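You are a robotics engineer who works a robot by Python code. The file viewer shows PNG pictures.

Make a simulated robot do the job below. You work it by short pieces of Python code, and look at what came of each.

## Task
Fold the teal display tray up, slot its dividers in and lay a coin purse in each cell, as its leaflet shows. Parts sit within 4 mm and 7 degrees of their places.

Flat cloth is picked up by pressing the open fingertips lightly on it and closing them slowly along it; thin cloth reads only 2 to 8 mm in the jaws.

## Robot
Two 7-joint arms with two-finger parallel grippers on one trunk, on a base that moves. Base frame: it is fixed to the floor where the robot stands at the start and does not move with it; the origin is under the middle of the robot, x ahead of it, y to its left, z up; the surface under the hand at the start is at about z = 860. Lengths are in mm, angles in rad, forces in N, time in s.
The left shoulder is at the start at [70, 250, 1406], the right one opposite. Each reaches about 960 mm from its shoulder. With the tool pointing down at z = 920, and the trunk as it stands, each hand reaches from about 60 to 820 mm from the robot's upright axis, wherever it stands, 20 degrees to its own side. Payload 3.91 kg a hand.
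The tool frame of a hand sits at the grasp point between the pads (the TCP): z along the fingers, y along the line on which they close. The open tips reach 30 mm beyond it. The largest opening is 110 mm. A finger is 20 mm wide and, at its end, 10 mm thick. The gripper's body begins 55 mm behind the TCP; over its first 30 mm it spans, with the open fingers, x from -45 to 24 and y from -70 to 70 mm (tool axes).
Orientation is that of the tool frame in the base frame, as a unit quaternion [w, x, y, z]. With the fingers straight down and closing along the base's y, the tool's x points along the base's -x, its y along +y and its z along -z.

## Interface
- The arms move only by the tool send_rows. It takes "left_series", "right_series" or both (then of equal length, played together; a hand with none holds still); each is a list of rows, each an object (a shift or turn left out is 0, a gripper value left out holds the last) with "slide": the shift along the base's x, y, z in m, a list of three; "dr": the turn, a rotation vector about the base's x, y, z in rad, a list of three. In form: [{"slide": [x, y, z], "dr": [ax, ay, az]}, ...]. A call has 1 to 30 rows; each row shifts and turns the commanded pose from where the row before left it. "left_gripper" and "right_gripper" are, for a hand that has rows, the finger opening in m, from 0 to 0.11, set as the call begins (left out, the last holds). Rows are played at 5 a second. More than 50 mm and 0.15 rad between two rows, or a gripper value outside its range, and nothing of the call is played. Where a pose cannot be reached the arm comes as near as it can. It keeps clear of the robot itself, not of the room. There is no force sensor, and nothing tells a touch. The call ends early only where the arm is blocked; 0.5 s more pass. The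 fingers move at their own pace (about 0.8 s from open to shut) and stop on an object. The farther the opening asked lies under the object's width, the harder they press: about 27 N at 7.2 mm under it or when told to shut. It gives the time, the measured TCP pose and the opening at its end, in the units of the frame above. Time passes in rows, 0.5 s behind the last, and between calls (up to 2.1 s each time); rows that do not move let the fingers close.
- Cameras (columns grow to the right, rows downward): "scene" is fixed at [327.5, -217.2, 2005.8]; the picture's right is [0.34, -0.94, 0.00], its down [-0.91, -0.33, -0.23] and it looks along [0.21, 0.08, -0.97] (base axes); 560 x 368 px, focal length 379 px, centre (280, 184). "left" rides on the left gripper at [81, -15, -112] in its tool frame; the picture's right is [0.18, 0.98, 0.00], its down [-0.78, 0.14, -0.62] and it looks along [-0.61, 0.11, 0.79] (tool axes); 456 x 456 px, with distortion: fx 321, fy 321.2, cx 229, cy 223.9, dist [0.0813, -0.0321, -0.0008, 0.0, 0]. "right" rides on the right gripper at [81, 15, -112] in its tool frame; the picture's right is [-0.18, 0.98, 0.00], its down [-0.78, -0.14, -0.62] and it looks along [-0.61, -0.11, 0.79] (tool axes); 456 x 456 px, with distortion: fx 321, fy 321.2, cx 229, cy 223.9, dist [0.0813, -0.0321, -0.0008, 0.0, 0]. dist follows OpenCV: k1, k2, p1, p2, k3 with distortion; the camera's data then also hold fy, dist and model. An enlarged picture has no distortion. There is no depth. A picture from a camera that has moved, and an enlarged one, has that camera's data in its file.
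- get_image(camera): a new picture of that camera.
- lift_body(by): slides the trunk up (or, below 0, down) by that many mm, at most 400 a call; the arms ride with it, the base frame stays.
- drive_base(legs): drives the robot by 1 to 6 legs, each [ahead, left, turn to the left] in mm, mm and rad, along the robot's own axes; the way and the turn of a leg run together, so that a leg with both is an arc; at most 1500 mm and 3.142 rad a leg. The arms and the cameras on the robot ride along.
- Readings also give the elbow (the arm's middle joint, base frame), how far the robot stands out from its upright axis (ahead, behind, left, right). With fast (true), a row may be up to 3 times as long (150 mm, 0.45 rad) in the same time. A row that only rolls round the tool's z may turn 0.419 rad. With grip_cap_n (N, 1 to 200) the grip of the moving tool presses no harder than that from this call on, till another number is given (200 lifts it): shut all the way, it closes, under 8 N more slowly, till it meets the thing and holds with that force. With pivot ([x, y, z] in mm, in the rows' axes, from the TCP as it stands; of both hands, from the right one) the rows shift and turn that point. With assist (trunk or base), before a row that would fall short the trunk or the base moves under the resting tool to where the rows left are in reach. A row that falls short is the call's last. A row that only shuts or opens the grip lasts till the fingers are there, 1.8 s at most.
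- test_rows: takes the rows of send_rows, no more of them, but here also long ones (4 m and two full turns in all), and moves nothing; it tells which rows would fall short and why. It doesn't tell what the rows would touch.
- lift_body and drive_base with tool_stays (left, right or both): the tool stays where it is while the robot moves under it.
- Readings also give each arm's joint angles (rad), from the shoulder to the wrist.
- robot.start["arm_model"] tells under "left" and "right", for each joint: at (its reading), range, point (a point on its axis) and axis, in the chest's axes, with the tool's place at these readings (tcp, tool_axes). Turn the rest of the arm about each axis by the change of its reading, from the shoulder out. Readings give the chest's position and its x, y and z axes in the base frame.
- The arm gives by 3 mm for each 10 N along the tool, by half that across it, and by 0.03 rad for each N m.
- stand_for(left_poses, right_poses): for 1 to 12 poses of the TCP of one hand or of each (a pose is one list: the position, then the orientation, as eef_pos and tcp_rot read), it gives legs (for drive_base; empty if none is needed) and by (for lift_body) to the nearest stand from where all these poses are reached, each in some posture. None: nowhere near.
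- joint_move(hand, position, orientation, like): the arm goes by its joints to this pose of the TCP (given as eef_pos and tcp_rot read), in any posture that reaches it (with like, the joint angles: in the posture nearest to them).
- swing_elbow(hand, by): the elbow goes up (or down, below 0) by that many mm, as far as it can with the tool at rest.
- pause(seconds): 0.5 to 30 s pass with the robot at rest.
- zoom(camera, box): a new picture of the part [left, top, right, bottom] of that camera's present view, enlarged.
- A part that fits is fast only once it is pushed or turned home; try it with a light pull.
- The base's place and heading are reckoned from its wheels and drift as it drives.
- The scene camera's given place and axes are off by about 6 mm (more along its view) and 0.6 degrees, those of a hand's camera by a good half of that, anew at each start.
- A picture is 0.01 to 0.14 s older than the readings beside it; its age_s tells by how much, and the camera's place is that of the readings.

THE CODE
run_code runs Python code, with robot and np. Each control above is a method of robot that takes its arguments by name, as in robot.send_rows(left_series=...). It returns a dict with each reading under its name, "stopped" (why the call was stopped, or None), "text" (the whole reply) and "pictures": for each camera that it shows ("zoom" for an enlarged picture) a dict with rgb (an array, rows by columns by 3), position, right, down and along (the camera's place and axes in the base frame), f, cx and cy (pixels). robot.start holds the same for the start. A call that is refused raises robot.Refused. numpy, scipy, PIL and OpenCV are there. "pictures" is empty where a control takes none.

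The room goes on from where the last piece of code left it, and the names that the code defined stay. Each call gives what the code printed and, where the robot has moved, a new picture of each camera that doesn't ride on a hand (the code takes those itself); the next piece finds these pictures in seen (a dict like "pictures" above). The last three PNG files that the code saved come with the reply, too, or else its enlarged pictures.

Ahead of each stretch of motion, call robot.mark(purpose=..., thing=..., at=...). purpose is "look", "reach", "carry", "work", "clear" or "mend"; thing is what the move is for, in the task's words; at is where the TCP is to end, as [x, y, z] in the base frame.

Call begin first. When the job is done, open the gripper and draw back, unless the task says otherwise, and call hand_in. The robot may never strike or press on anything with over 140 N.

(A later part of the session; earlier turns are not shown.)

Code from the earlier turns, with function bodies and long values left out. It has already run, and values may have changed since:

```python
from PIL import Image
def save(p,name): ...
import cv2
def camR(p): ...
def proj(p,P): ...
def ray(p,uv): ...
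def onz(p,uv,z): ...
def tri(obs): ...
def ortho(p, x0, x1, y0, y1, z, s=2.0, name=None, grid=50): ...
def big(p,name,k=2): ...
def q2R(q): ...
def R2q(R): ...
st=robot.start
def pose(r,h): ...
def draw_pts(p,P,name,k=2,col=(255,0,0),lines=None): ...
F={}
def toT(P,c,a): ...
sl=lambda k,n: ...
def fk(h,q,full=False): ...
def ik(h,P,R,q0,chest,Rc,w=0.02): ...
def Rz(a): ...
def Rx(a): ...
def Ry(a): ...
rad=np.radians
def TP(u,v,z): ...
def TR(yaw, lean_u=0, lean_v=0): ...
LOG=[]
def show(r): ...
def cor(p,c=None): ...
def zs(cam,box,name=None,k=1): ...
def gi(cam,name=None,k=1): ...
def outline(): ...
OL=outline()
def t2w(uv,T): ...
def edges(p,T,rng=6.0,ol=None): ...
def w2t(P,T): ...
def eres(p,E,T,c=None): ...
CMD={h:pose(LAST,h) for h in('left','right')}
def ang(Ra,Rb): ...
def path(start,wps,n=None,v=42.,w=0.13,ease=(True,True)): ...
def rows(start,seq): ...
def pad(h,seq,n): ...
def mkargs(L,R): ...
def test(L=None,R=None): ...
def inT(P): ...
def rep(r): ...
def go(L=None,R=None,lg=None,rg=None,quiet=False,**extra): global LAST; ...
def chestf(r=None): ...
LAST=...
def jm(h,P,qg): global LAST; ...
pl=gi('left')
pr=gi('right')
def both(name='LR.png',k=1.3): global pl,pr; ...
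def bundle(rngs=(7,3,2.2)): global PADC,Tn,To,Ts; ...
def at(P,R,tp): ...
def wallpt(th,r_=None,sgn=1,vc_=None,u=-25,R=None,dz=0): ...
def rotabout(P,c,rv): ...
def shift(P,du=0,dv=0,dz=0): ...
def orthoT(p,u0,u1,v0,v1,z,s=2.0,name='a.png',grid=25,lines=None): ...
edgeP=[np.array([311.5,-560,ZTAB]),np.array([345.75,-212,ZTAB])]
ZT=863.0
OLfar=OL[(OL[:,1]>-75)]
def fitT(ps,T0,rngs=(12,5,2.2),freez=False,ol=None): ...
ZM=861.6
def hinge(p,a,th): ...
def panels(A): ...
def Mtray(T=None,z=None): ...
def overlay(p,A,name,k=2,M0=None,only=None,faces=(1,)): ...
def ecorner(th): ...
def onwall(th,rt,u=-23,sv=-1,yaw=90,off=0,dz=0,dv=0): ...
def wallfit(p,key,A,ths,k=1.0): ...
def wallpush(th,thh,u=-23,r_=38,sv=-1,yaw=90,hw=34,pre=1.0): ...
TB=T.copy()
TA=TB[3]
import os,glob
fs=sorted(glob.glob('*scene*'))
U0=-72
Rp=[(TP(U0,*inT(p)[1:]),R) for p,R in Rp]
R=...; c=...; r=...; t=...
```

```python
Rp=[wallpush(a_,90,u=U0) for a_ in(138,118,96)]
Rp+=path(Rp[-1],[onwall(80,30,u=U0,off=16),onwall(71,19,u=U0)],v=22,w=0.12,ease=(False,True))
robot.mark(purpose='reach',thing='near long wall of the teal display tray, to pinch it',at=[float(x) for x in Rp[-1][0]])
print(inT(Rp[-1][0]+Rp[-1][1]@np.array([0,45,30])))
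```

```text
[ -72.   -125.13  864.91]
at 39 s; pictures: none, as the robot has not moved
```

```python
r=go(None,Rp)
b0=zs('right',[130,0,370,270]); wallfit(b0,'sN',{},(64,70,76))
Sx=[zs('scene',b_) for b_ in([285,190,378,251],[345,215,438,276],[335,255,428,316],[250,200,343,261])]
T,nn,m=fitT(Sx,TB,rngs=(12,5,2.2),ol=OLfar); print(inT(T[:3]),np.degrees(T[3]-TA),nn,m)
```

```text
left uvz [ 57.9   17.51 893.6 ] err uvz [-1.16  2.69  9.6 ] rot err deg(u,v,z) [ 0.02 -0.43  0.27] open 54.8 q [ 0.5   0.56 -1.06  1.68  0.98 -1.02 -0.57]
right uvz [-70.91 -92.24 908.1 ] err uvz [1.09 0.11 0.17] rot err deg(u,v,z) [0.1  0.11 0.15] open 70.2 q [ 1.02  0.53 -1.91  1.99  0.49 -1.25  0.03]
t 41.7 stopped None chest [-24.8, -343.0, 1407.7] [-26.5, -343.4, -0.084]
[ -0.1   0.8 863. ] 0.3143412266207743 [78, 97, 40, 64] 0.08834313444550901
at 42 s; pictures: scene, w.png
```

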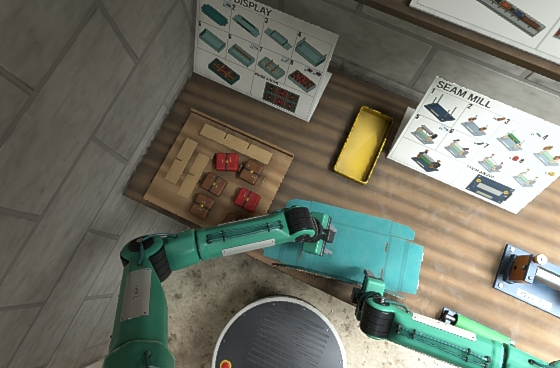

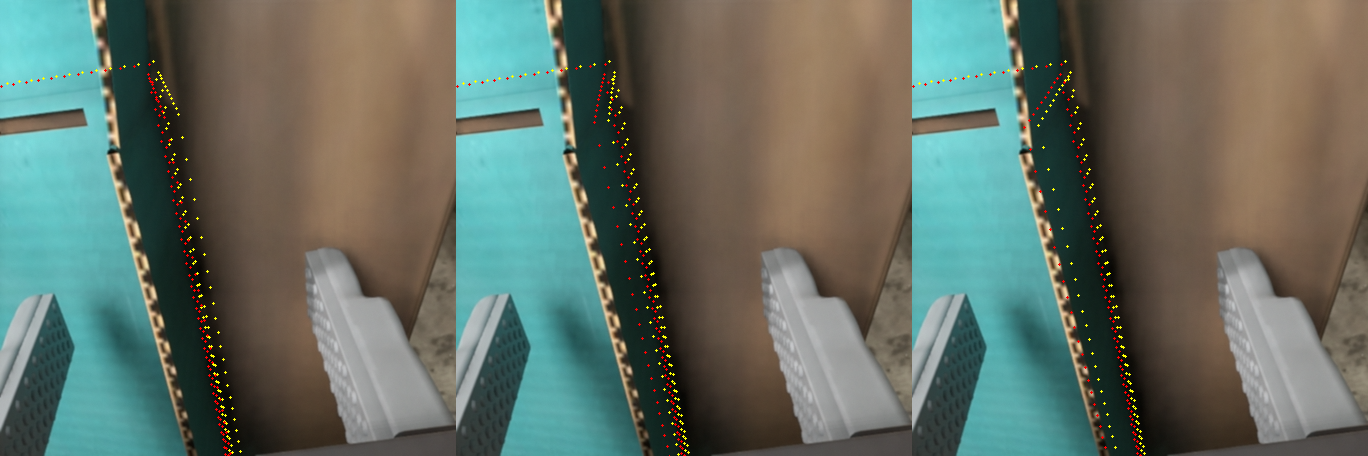

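```python
TB=T.copy(); TC=np.array([TB[0],TB[1],0]); TA=TB[3]
def H(P): 
    M=np.eye(4); M[:3,:3]=P[1]; M[:3,3]=P[0]; return M
def unH(M): return (M[:3,3].copy(),M[:3,:3].copy())
MB=Mtray(); P0=onwall(78,13,u=U0,off=-0.8)
Lup=shift(CMD['left'],dz=22); Lup2=shift(CMD['left'],du=10,dz=70)
# work frame
TA=rad(-5.62); TC=np.array([460.5,-392.0,0]); MW=Mtray()
def carried(P,M_from,M_to,dz=0):
    M=M_to@np.linalg.inv(M_from)@H(P); M[2,3]+=dz; return unH(M)
tilt=lambda b: hinge([-76.4,0,0],[0,-1,0],b)
Rmid=carried(P0,MB,MB@tilt(8),dz=4); Rend=carried(P0,MB,MW@tilt(15.5),dz=3)
Rp=path(CMD['right'],[P0],n=2)+[P0]*3+path(P0,[Rmid,Rend],v=15,w=0.07)
RB=TR(-90,0,45); WB=70; tpb=[0,WB/2,30]
insB=at(TP(23,111.5,877.3),RB,tpb); preB=(insB[0]-RB[:,2]*48,RB)
Lp=[CMD['left']]*2+path(CMD['left'],[Lup,Lup2,(TP(50,105,985),TR(-90,12,26)),preB])
print(len(Lp),len(Rp),inT(Rend[0]),inT(preB[0]))
r=test(Lp+path(preB,[insB]),Rp)
q=np.array(LAST['left_joint angles']); ch,Rc=chestf()
for P in Lp[3::3]+[insB]:
    q,e,er,pts=ik('left',*P,q,ch,Rc); print(q,round(e,1),inT(pts[3]),inT(pts[5]))
```

```text
14 13 [-72.   -96.96 902.37] [ 23.   141.91 957.2 ]
16 rows: left hand would fall short: row 13, 14 (row 13: the arm is stretched; short by 8.0 mm and 0.052 rad; the last pose is in reach with the trunk moved by -50.0 mm; with assist the robot looks for a place from which the rows are in reach)
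[ 0.61  0.63 -1.15  1.77  1.04 -1.03 -0.48] 0.0 [ 476.63 -229.53 1138.8 ] [ 177.96  -13.96 1098.7 ]
[ 0.94  0.55 -1.36  1.59  1.4  -1.23 -0.58] 0.0 [ 448.37 -141.62 1203.07] [ 148.49   69.22 1149.19]
[ 1.16  0.23 -1.55  1.02  1.73 -1.52 -0.88] 0.0 [ 328.56  -64.   1252.84] [  82.36  193.43 1150.88]
[ 1.14 -0.25 -1.27  0.1   1.39 -1.85 -1.22] 11.1 [ 140.76  -73.73 1253.74] [  35.67  251.78 1111.33]
[ 1.07 -0.26 -1.22  0.11  1.31 -1.83 -1.21] 9.6 [ 137.04  -85.9  1230.88] [  28.46  228.37 1067.39]
at 42 s; pictures: scene
```

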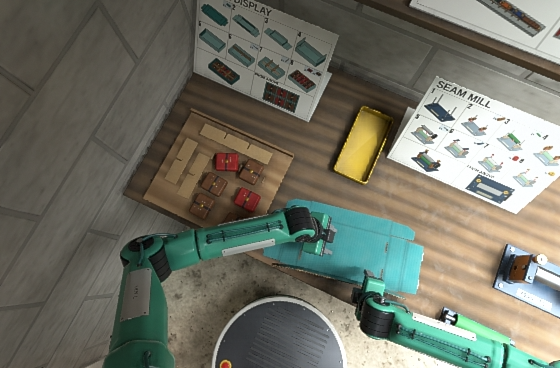

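```python
TC=np.array([440.5,-390.0,0]); MW=Mtray()
Rmid=carried(P0,MB,MB@tilt(8),dz=4); Rend=carried(P0,MB,MW@tilt(15.5),dz=3)
Rp=path(CMD['right'],[P0],n=2)+[P0]*3+path(P0,[Rmid,Rend],v=15,w=0.07)
UL=38
RB=TR(-90,0,40)
insB=at(TP(UL,112,876.5),RB,tpb); preB=(insB[0]-RB[:,2]*42,RB)
Lp=[CMD['left']]*2+path(CMD['left'],[Lup,Lup2,(TP(58,105,980),TR(-90,12,24)),preB])
print(len(Lp),len(Rp),inT(Rend[0]),inT(preB[0]),inT(preB[0]+RB@np.array(tpb)),[inT(p) for p in edgeP])
r=test(Lp+path(preB,[insB]),Rp)
q=np.array(LAST['left_joint angles']); ch,Rc=chestf()
for P in Lp[3::3]+[preB,insB]:
    q,e,er,pts=ik('left',*P,q,ch,Rc); print(q,round(e,1),inT(pts[3]),inT(pts[5]))
```

```text
13 13 [-72.   -96.96 902.37] [ 38.   131.47 954.15] [ 38.   139.   908.67] [array([-181.82, -111.73,  860.2 ]), array([ 167.87, -111.73,  860.2 ])]
14 rows: every row is in reach
[ 0.61  0.63 -1.15  1.77  1.05 -1.03 -0.48] 0.0 [ 477.81 -208.92 1140.17] [ 178.53    6.02 1101.2 ]
[ 0.95  0.54 -1.37  1.58  1.41 -1.24 -0.59] 0.0 [ 445.57 -117.99 1205.39] [ 145.34   91.47 1148.22]
[ 1.16  0.24 -1.58  1.06  1.73 -1.52 -0.83] 0.0 [ 333.93  -45.5  1251.82] [  80.15  201.84 1143.64]
[ 1.14 -0.08 -1.61  0.46  1.73 -1.79 -1.03] 0.0 [ 206.58  -44.37 1241.39] [  38.06  253.63 1099.69]
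[ 1.14 -0.08 -1.61  0.46  1.73 -1.79 -1.03] 0.0 [ 206.58  -44.4  1241.32] [  38.06  253.63 1099.69]
[ 1.09 -0.03 -1.63  0.58  1.73 -1.73 -0.97] 0.0 [ 227.53  -51.51 1222.48] [  38.06  226.64 1067.51]
at 42 s; pictures: scene
```

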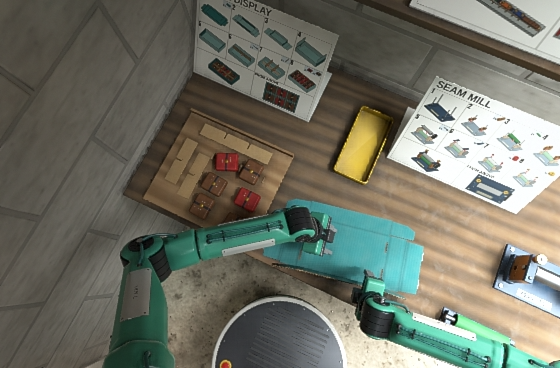

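```python
WB=55; tpb=[0,WB/2,30]
insB=at(TP(UL,112,876.5),RB,tpb); preB=(insB[0]-RB[:,2]*42,RB)
Lp=[CMD['left']]*3+path(CMD['left'],[Lup,Lup2,(TP(58,108,978),TR(-90,12,24)),preB])
Rp=path(CMD['right'],[P0],n=2)+[P0]*4+path(P0,[Rmid,Rend],v=15,w=0.07)
r=test(Lp,Rp)
robot.mark(purpose='work',thing='tip the teal display tray by its near wall to free the far wall from the table',at=[float(x) for x in Rend[0]])
r=go(Lp,Rp,rg=0); both()
```

```text
14 rows: every row is in reach
left uvz [ 38.65 137.48 950.3 ] err uvz [0.65 0.26 0.97] rot err deg(u,v,z) [-0.18 -0.07 -0.05] open 55.1 q [ 1.05 -0.08 -1.24  0.48  1.36 -1.88 -1.02]
right uvz [-71.9  -97.53 903.4 ] err uvz [ 0.1  -0.56  1.03] rot err deg(u,v,z) [ 0.05 -0.07  0.09] open 2.1 q [ 0.9   0.5  -1.94  2.06  0.22 -1.47  0.31]
t 45.8 stopped None chest [-20.7, -343.1, 1405.4] [-26.5, -343.4, -0.084]
at 46 s; pictures: scene, LR.png
```

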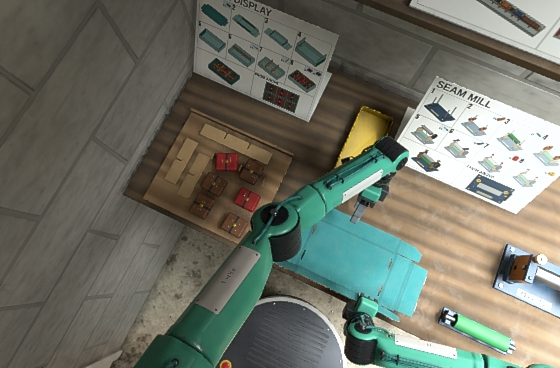

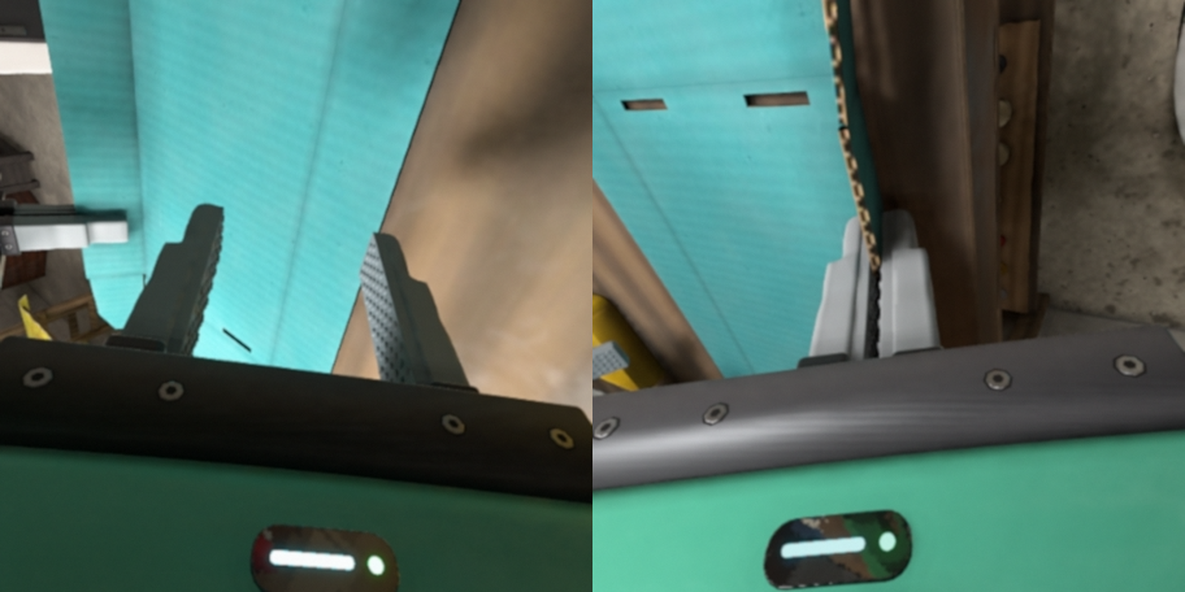

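```python
def Mt(b,dz=3):
    M=MW@tilt(b); M[2,3]+=dz; return M
ims=[overlay(pl,{'sN':78+15.5-b_},None,k=1,M0=Mt(b_),only=['base','s']) for b_ in(5,9,13)]
ims2=[overlay(pr,{'sN':78+15.5-b_},None,k=1,M0=Mt(b_),only=['base','s']) for b_ in(5,9,13)]
Image.fromarray(np.vstack([np.hstack([i[:300] for i in ims]),np.hstack([i[:300] for i in ims2])])).save('a.png')
t,R=pose(LAST,'left'); ims=[]
for bx in([130,135,200,205],[265,160,335,230]):
    p=zs('left',bx); P=[t+R@np.array([sx*10,sy*y,30]) for sx in(-1,1) for sy in(-1,1) for y in(27.5,32.5)]
    draw_pts(cor(p),P,'t.png',k=1.2); ims.append(np.array(Image.open('t.png')))
Image.fromarray(np.hstack(ims)).save('b.png')
```

```text
at 46 s; pictures: a.png, t.png, b.png
```

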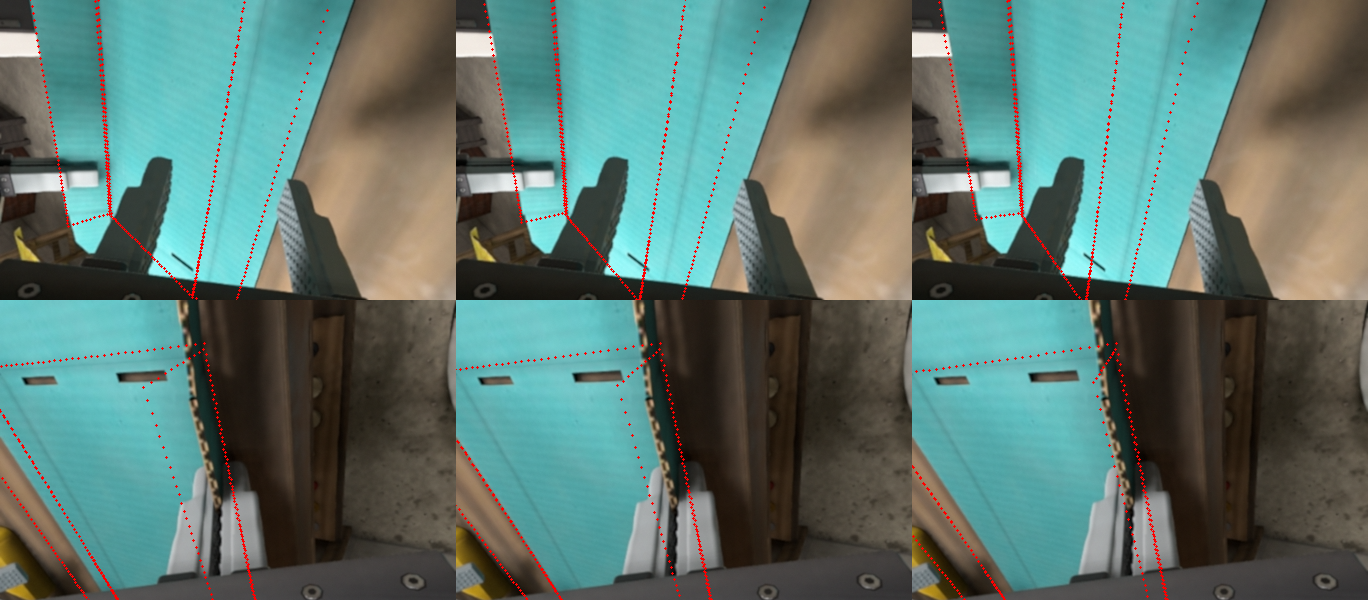

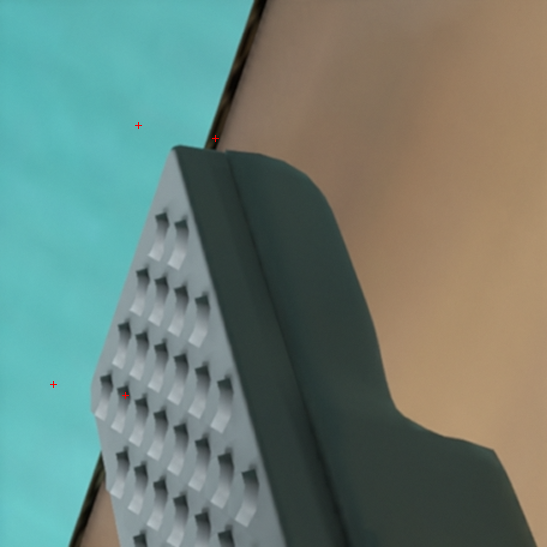

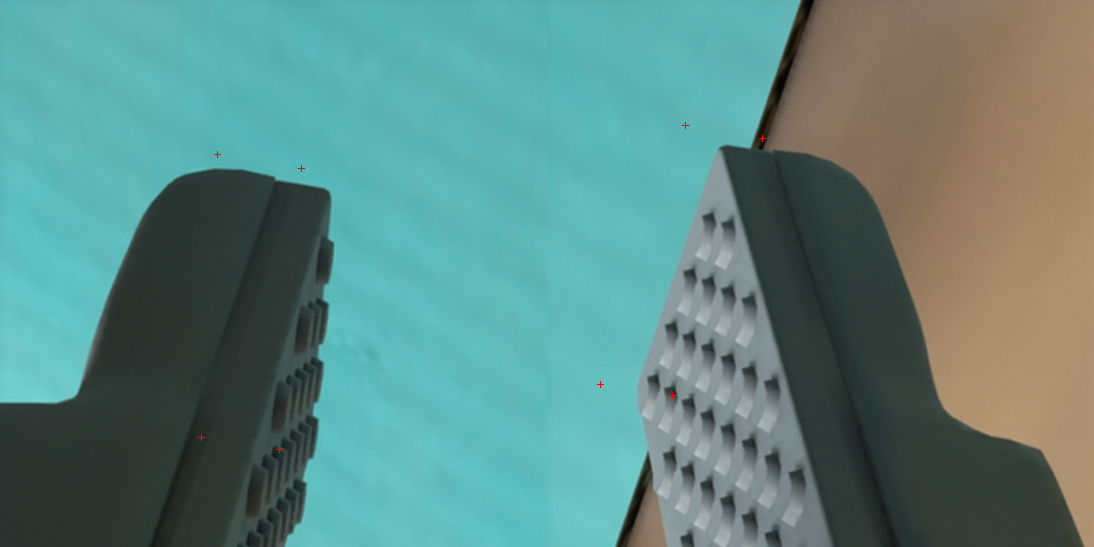

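```python
t,R=pose(LAST,'right')
p=zs('right',[180,150,260,230]); P=[t+R@np.array([sx*10,y,30]) for sx in(1,) for y in(-11,-6,-1,1,6,11)]
uv=draw_pts(cor(p),P,'b.png',k=1.6); print(uv*1.6)
ims=[overlay(pl,{'sN':62.5+b_},None,k=1,M0=Mt(b_),only=['base','s']) for b_ in(-1,1,3)]
ims2=[overlay(pr,{'sN':62.5+b_},None,k=1,M0=Mt(b_),only=['base','s']) for b_ in(-1,1,3)]
Image.fromarray(np.vstack([np.hstack([i[:300] for i in ims]),np.hstack([i[:300] for i in ims2])])).save('a.png')
```

```text
[[225.1  114.32]
 [318.29  98.78]
 [412.13  83.13]
 [449.86  76.84]
 [544.64  61.04]
 [640.09  45.12]]
at 46 s; pictures: b.png, a.png
```

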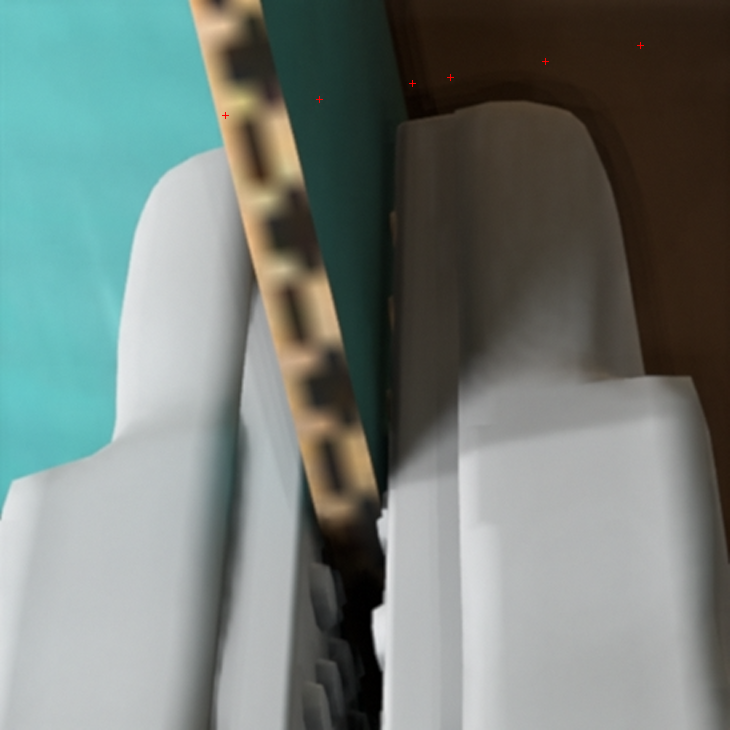

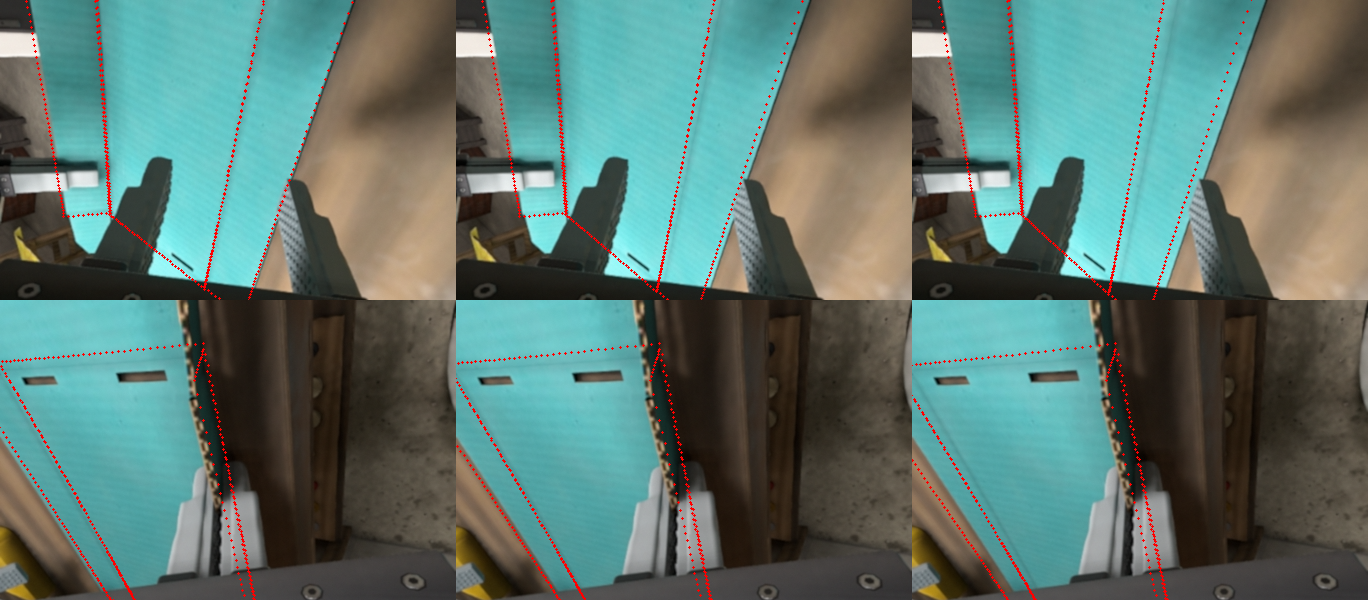

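```python
def warp(src,dst):
    h,w=np.asarray(dst['rgb']).shape[:2]; g=np.stack(np.meshgrid(np.arange(w)+.5,np.arange(h)+.5),-1)
    P=np.asarray(dst['position'])+ray(dst,g)*200; uv=(proj(src,P)-.5).astype(np.float32)
    return cv2.remap(np.asarray(src['rgb']).astype(np.uint8),uv[...,0],uv[...,1],cv2.INTER_CUBIC)
full=gi('right')
w_=warp(full,p)
sh=cv2.phaseCorrelate(cv2.cvtColor(w_,cv2.COLOR_RGB2GRAY).astype(np.float32),cv2.GaussianBlur(cv2.cvtColor(np.asarray(p['rgb']).astype(np.uint8),cv2.COLOR_RGB2GRAY),(0,0),3).astype(np.float32),cv2.createHanningWindow((456,456),cv2.CV_32F)); print(sh,p['f'],p['cx'],p['cy'])
Image.fromarray(np.hstack([w_,np.asarray(p['rgb']).astype(np.uint8)])).save('a.png')
for h in('left','right'):
    f_=gi(h); t,R=pose(LAST,h); print(h,R.T@(np.asarray(f_['position'])-t),(camR(f_)@R).round(3).tolist())
    t,R=pose(st,h); f_=F[h,0]; print(h,R.T@(np.asarray(f_['position'])-t),(camR(f_)@R).round(3).tolist())
```

```text
((-1.01555571976985, 0.16407792733778592), 0.2296077126926846) 1832.9 279.0 420.2
left [  79.99  -13.04 -110.73] [[0.18, 0.984, 0.002], [-0.777, 0.143, -0.614], [-0.604, 0.109, 0.79]]
left [  80.92  -15.6  -110.64] [[0.179, 0.984, -0.0], [-0.775, 0.141, -0.616], [-0.606, 0.11, 0.787]]
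right [  78.84   13.56 -110.6 ] [[-0.178, 0.984, 0.002], [-0.776, -0.139, -0.615], [-0.604, -0.111, 0.789]]
right [  80.62   17.62 -110.2 ] [[-0.178, 0.984, 0.001], [-0.775, -0.139, -0.616], [-0.606, -0.11, 0.787]]
at 46 s; pictures: a.png
```

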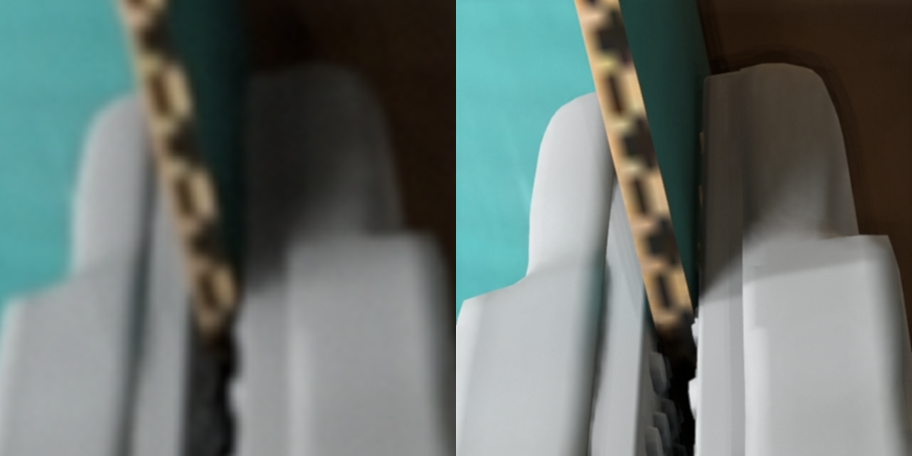

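```python
NOM={'left':np.array([81,-15,-112.]),'right':np.array([81,15,-112.])}
REC=[]
_rep=rep
def rep(r):
    _rep(r)
    for h in('left','right'):
        f_=gi(h); t,R=pose(r,h); d=np.asarray(f_['position'])-(t+R@NOM[h])
        REC.append(dict(h=h,cmd=CMD[h],tcp=(t,R),cam=(np.asarray(f_['position']),camR(f_)),d=d))
    print('cam-tcp diff (base)',REC[-2]['d'],REC[-1]['d'])
Rend2=carried(P0,MB,MW@tilt(27),dz=3)
r=go(None,path(CMD['right'],[Rend2],n=3)); both()
ims=[overlay(pl,{'sN':51+b_},None,k=1,M0=Mt(b_),only=['base','s']) for b_ in(2,6,10)]
Image.fromarray(np.hstack([i[:300] for i in ims])).save('a.png')
```

```text
left uvz [ 37.85 136.55 949.5 ] err uvz [-0.15 -0.67  0.17] rot err deg(u,v,z) [-0.1   0.   -0.07] open 55.1 q [ 1.05 -0.08 -1.24  0.48  1.36 -1.88 -1.02]
right uvz [ -70.35 -105.32  897.9 ] err uvz [ 1.65 -1.23  0.39] rot err deg(u,v,z) [0.21 0.12 0.16] open 2.1 q [ 0.84  0.48 -2.01  2.05 -0.05 -1.56  0.4 ]
t 46.7 stopped None chest [-21.0, -343.4, 1405.4] [-26.5, -343.4, -0.084]
cam-tcp diff (base) [ 1.23 -0.71 -1.75] [ 1.71 -0.8  -0.14]
at 47 s; pictures: scene, LR.png, a.png
```

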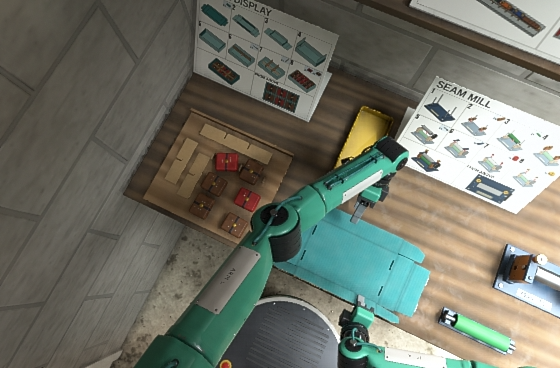

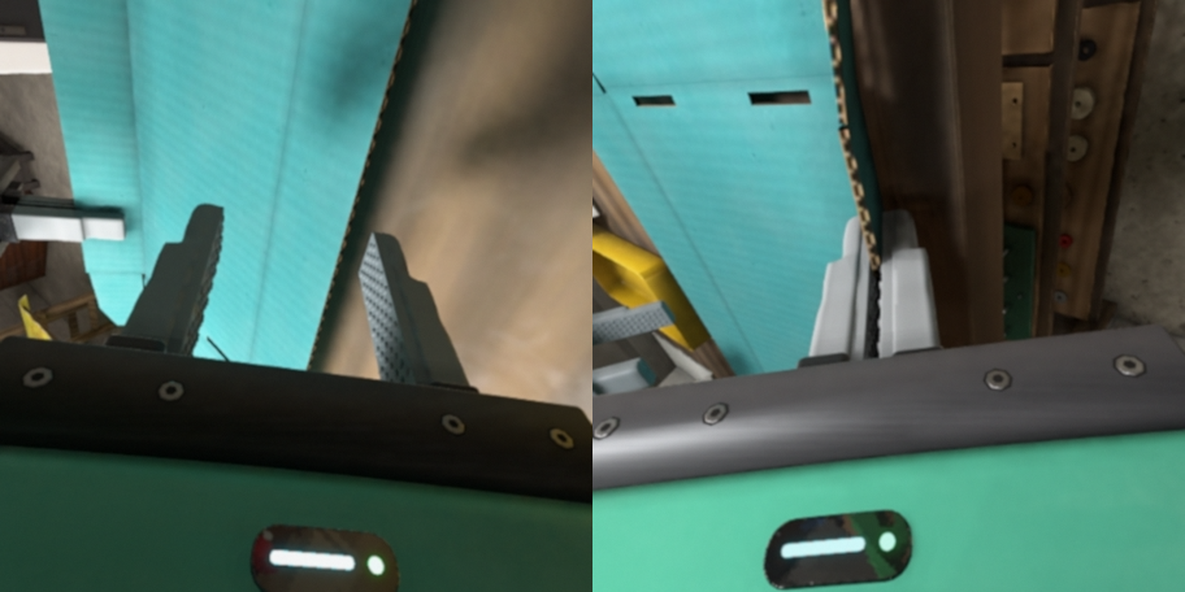

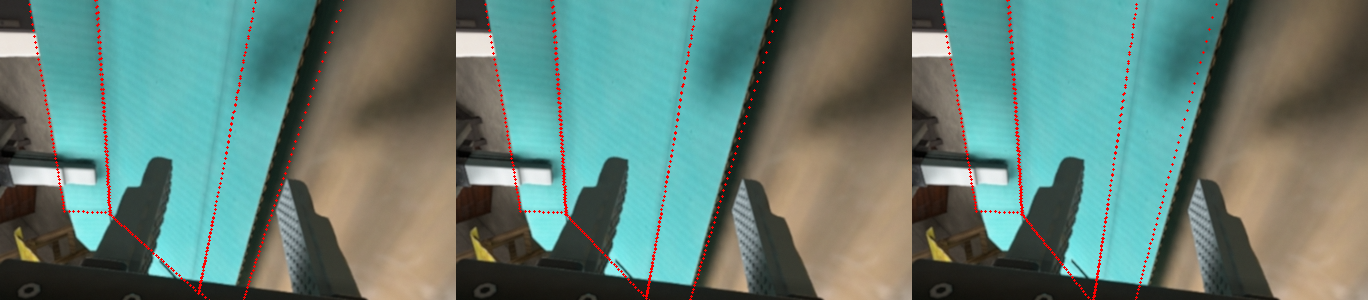

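```python
insB=at(TP(UL,113.5,875.0),RB,tpb)
Rset=carried(P0,MB,MW@tilt(6.0),dz=0.3)
Lp=path(CMD['left'],[insB],n=3)
Rp=[CMD['right']]*3+path(CMD['right'],[Rset],n=4)
robot.mark(purpose='reach',thing='under the far long wall of the teal display tray',at=[float(x) for x in insB[0]])
r=go(Lp,Rp)
RHr=TR(90,-30)
Rh=(TP(-43,-9,884.0),RHr)
up=(Rset[0]-Rset[1][:,2]*48,Rset[1])
Rp=[Rset]+path(Rset,[up,(TP(-56,-45,955),TR(90,-16,-7)),(TP(-43,-9,915),RHr)],v=36)+[(TP(-43,-9,z),RHr) for z in(905,897,890,884)]
r=test(None,Rp)
robot.mark(purpose='work',thing='hold down the base of the teal display tray',at=[float(x) for x in Rh[0]])
r=go(None,Rp,rg=55); both()
```

```text
left uvz [ 38.46 111.07 915.2 ] err uvz [ 0.46 -0.65 -0.46] rot err deg(u,v,z) [-0.18  0.08 -0.1 ] open 55.3 q [ 0.98 -0.04 -1.24  0.57  1.34 -1.84 -0.98]
right uvz [-71.33 -91.76 903.9 ] err uvz [ 0.67 -1.31  1.35] rot err deg(u,v,z) [ 0.   -0.07  0.36] open 2.1 q [ 0.93  0.52 -1.88  2.04  0.45 -1.39  0.22]
t 48.7 stopped None chest [-20.8, -343.3, 1405.5] [-26.5, -343.4, -0.084]
cam-tcp diff (base) [ 0.43  0.04 -1.14] [ 1.18  0.46 -1.49]
13 rows: every row is in reach
left uvz [ 38.06 110.   913.9 ] err uvz [ 0.06 -1.72 -1.76] rot err deg(u,v,z) [-0.17  0.24 -0.16] open 56.1 q [ 0.98 -0.04 -1.24  0.56  1.34 -1.83 -0.99]
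right uvz [-41.75  -8.65 892.9 ] err uvz [1.25 0.35 8.9 ] rot err deg(u,v,z) [0.06 0.61 0.18] open 53.9 q [ 0.95  0.62 -1.72  1.73  1.18 -0.68 -0.42]
t 52.2 stopped None chest [-22.4, -344.1, 1406.4] [-26.5, -343.4, -0.084]
cam-tcp diff (base) [ 2.17 -0.84 -0.35] [ 1.1   0.75 -0.57]
at 52 s; pictures: scene, LR.png
```

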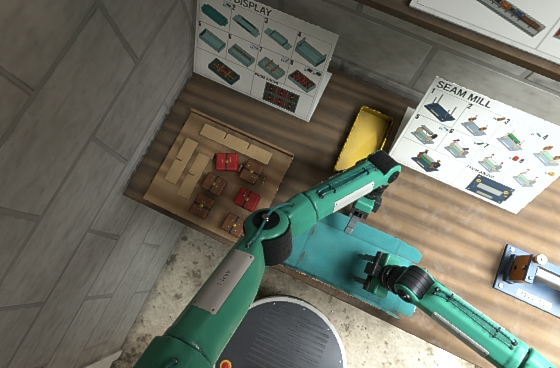

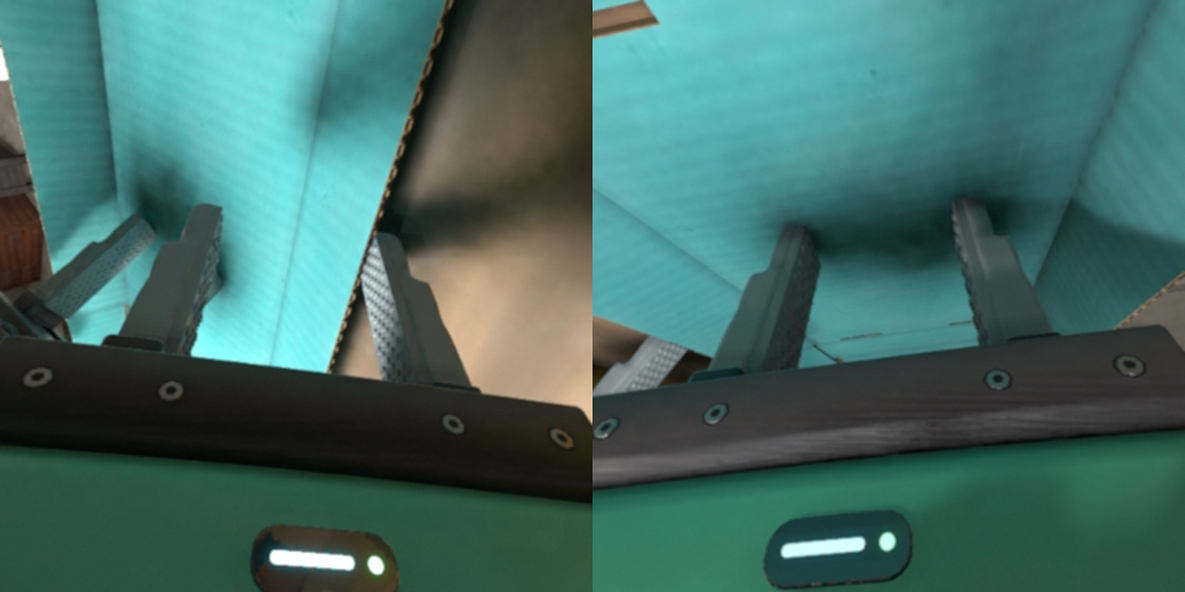

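```python
OLend=OL[(np.abs(OL[:,1])<75)]
Sx=[zs('scene',b_) for b_ in([350,235,443,296],[335,265,428,326],[250,200,343,261])]
T,nn,m=fitT(Sx,np.r_[TC[:2],ZT,TA],rngs=(12,5,2.2),ol=OLend); print(inT(T[:3]),np.degrees(T[3]-TA),nn,m)
ims=[overlay(pl,{'sN':a_,'sF':b_},None,k=1.5,only=['base','s']) for a_,b_ in((70,20),(76,26))]
ims2=[overlay(pr,{'sN':a_,'sF':b_},None,k=1.5,only=['base','s']) for a_,b_ in((70,20),(76,26))]
Image.fromarray(np.vstack([np.hstack([i[:450] for i in ims]),np.hstack([i[:450] for i in ims2])])).save('a.png')
zw=zs('scene',[255,190,440,330]); overlay(zw,{'sN':74,'sF':23},'b.png',k=2)
```

```text
[  0.91  -2.16 863.  ] 0.8836338344576574 [3, 15, 24] 0.12337253268448478
at 52 s; pictures: a.png, b.png
```

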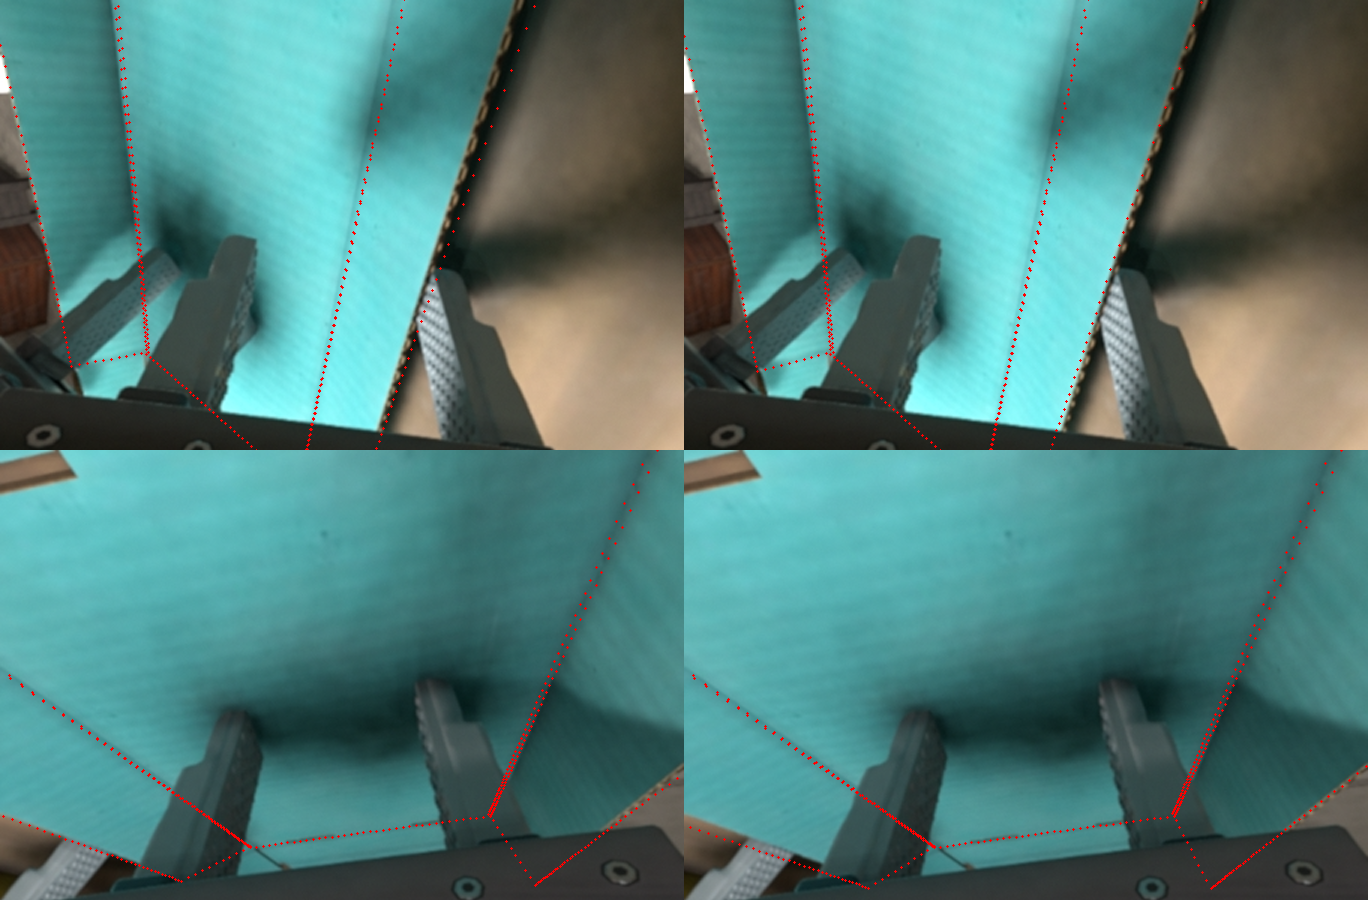

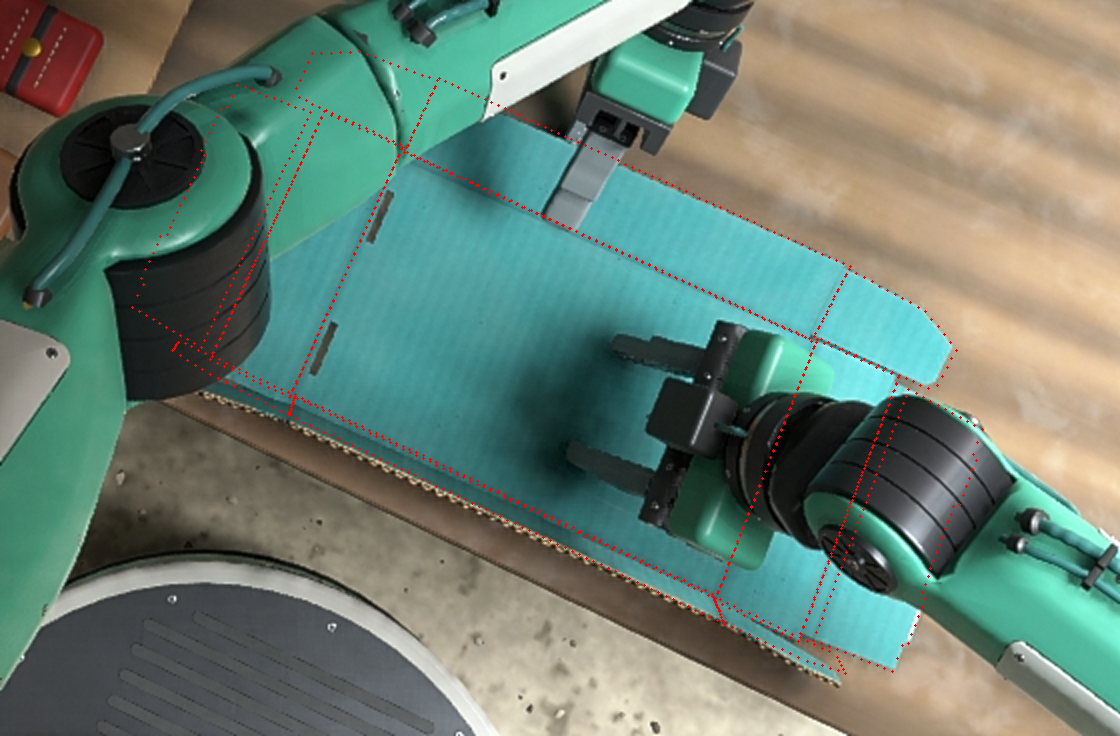

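```python
TB=T.copy(); TC=np.array([TB[0],TB[1],0]); TA=TB[3]
def wallpushF(th,thh,u=37,r_=38.5,hw=27.8,pre=1.0):
    R=TR(-90,0,90-thh); rr_=47.9 if th<=thh else r_
    v=76.4+rr_*np.cos(rad(th))-(pre-1.35)*np.sin(rad(th)); z=ZM+rr_*np.sin(rad(th))+(pre-1.35)*np.cos(rad(th))
    return at(TP(u,v,z),R,[0,hw,30-(47.9-r_) if th<=thh else 30])
print(inT(CMD['left'][0]),inT(wallpushF(23,50)[0]))
Lp=[wallpushF(a_,b_) for a_,b_ in((27,51),(35,54),(45,59),(56,66),(67,73),(78,81),(89,89),(101,90),(113,90),(125,90),(136,90),(144,90),(148,90))]
r=test(Lp,None)
robot.mark(purpose='work',thing='fold up and over-fold the far long wall of the teal display tray',at=[float(x) for x in Lp[-1][0]])
r=go(Lp,None); both()
t,R=pose(r,'left'); c=inT(t+R@np.array([0,28,30])); print(c,np.degrees(np.arctan2(c[2]-ZM,c[1]-76.4)))
```

```text
[ 35.33 114.44 915.66] [ 37.   112.57 913.64]
13 rows: every row is in reach
left uvz [ 37.36  17.64 919.6 ] err uvz [0.36 1.5  7.3 ] rot err deg(u,v,z) [-0.89 -0.04 -0.05] open 56.1 q [ 0.8   0.37 -1.38  1.66  0.84 -1.51 -0.33]
right uvz [-42.41  -7.76 893.6 ] err uvz [ 1.4  -0.25  9.6 ] rot err deg(u,v,z) [-0.05  0.63  0.56] open 53.9 q [ 0.95  0.62 -1.72  1.73  1.19 -0.68 -0.44]
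t 55.2 stopped None chest [-24.8, -343.1, 1404.8] [-26.5, -343.4, -0.084]
cam-tcp diff (base) [ 0.43 -0.8  -1.89] [ 0.86 -0.95 -0.89]
[ 37.32  46.1  890.04] 136.81161109382705
at 55 s; pictures: scene, LR.png
```

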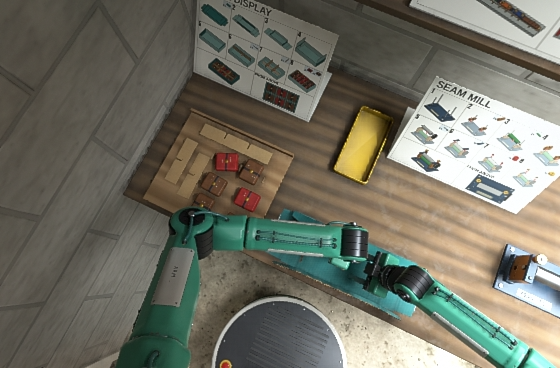

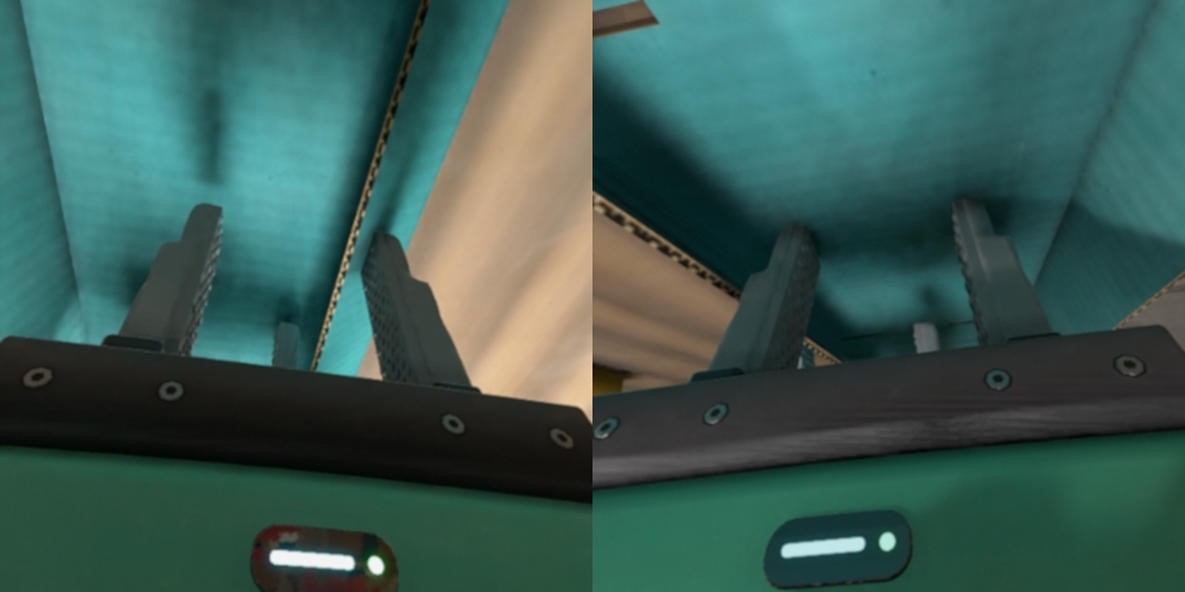

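```python
RV=TR(-90)
Lp=[wallpushF(a_,90) for a_ in(134,112)]
Lp+=path(Lp[-1],[(TP(42,72,942),RV),(TP(110,100,962),RV),(TP(168,114,950),RV)],v=34,ease=(False,True))
robot.mark(purpose='reach',thing='far left corner tab of the teal display tray',at=[float(x) for x in TP(173,112,908)])
r=test(Lp,None)
r=go(Lp,None); both()
ims=[overlay(pl,{'sN':73,'sF':b_},None,k=1.5,only=['base','s','t']) for b_ in(66,74)]
Image.fromarray(np.hstack([i[:450] for i in ims])).save('a.png')
```

```text
9 rows: every row is in reach
left uvz [168.79 114.22 950.5 ] err uvz [0.79 0.22 0.5 ] rot err deg(u,v,z) [0.08 0.08 0.12] open 55.0 q [ 0.89  0.56 -1.28  1.54  1.01 -1.46 -0.64]
right uvz [-42.41  -7.76 893.6 ] err uvz [ 1.4  -0.25  9.6 ] rot err deg(u,v,z) [-0.05  0.63  0.56] open 53.9 q [ 0.95  0.62 -1.72  1.73  1.19 -0.68 -0.44]
t 58.4 stopped None chest [-24.5, -342.8, 1405.1] [-26.5, -343.4, -0.084]
cam-tcp diff (base) [-0.23 -1.58 -0.93] [ 0.76 -0.75 -0.69]
at 58 s; pictures: scene, LR.png, a.png
```

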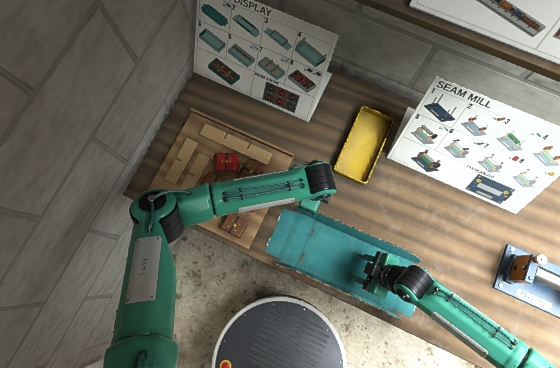

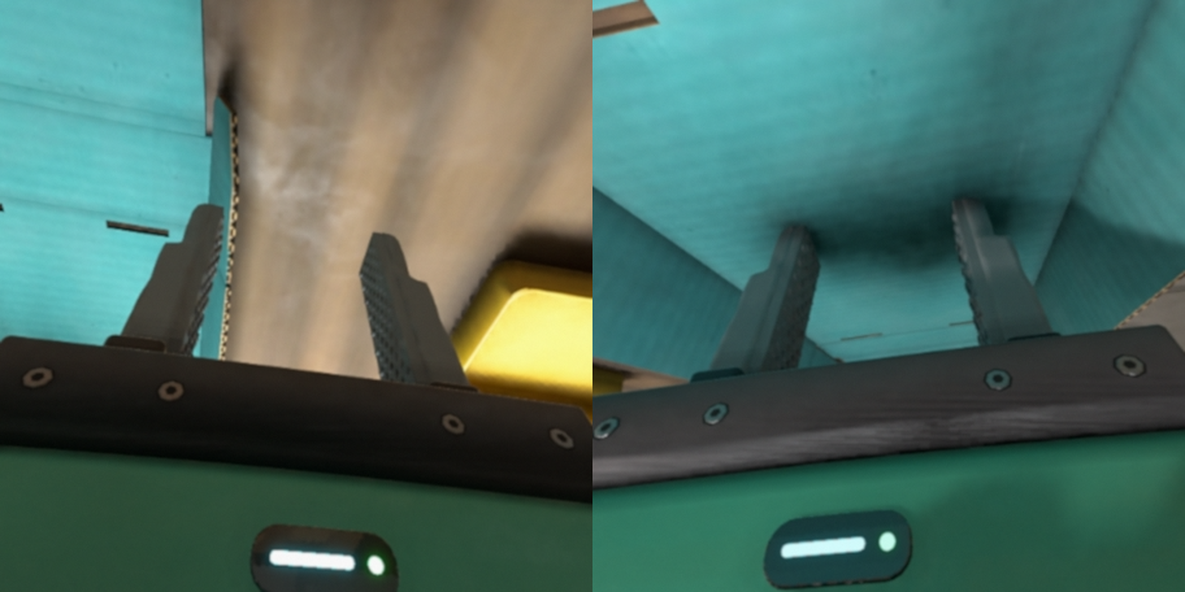

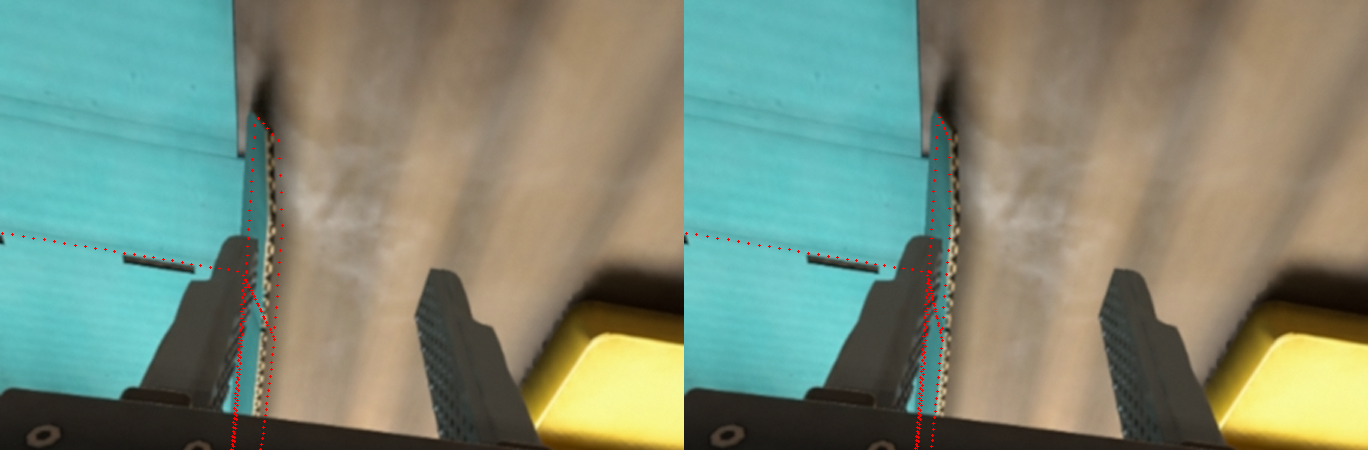

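```python
def tabpt(al,su,sv,r_=47,z=878.5,RV_=None,vend=85):
    vcr_=np.interp(al,[60,125],[77,vend]); a=rad(al)
    d=1.35+10*(abs(np.cos(a))+abs(np.sin(a)))
    u=125.2+r_*np.cos(a)+d*np.sin(a); v=vcr_-r_*np.sin(a)+d*np.cos(a)
    return (TP(su*u,sv*v,z+30),RV_ if RV_ is not None else (TR(-90) if su>0 else TR(90)))
st_=(TP(172,110,908.5),RV)
Lp=[CMD['left']]+path(CMD['left'],[st_],n=3,ease=(True,False))+[tabpt(a_,1,1) for a_ in(0,25,50,75,100,122,142,156,163)]
print(np.array([inT(p) for p,_ in Lp]))
robot.mark(purpose='work',thing='fold in the far left corner tab of the teal display tray',at=[float(x) for x in Lp[-1][0]])
r=go(Lp,None,lg=0); both()
```

```text
[[168.   114.   950.  ]
 [168.67 113.33 943.08]
 [170.33 111.67 925.79]
 [172.   110.   908.5 ]
 [172.2   88.35 908.5 ]
 [173.98  70.4  908.5 ]
 [167.24  50.92 908.5 ]
 [150.5   36.97 908.5 ]
 [129.78  33.39 908.5 ]
 [113.12  36.76 908.5 ]
 [ 97.64  43.94 908.5 ]
 [ 88.18  52.59 908.5 ]
 [ 84.3   58.03 908.5 ]]
left uvz [ 85.01  57.44 909.7 ] err uvz [ 0.71 -0.59  1.2 ] rot err deg(u,v,z) [0.08 0.08 0.12] open 0.2 q [ 0.81  0.43 -1.34  1.57  0.89 -1.46 -0.47]
right uvz [-42.4   -7.66 893.6 ] err uvz [ 1.4  -0.15  9.6 ] rot err deg(u,v,z) [-0.05  0.63  0.56] open 53.9 q [ 0.95  0.62 -1.72  1.72  1.19 -0.68 -0.44]
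t 62.6 stopped None chest [-24.4, -342.7, 1407.0] [-26.5, -343.4, -0.084]
cam-tcp diff (base) [ 1.37  0.82 -1.43] [ 0.66 -0.85 -0.89]
at 63 s; pictures: scene, LR.png
```

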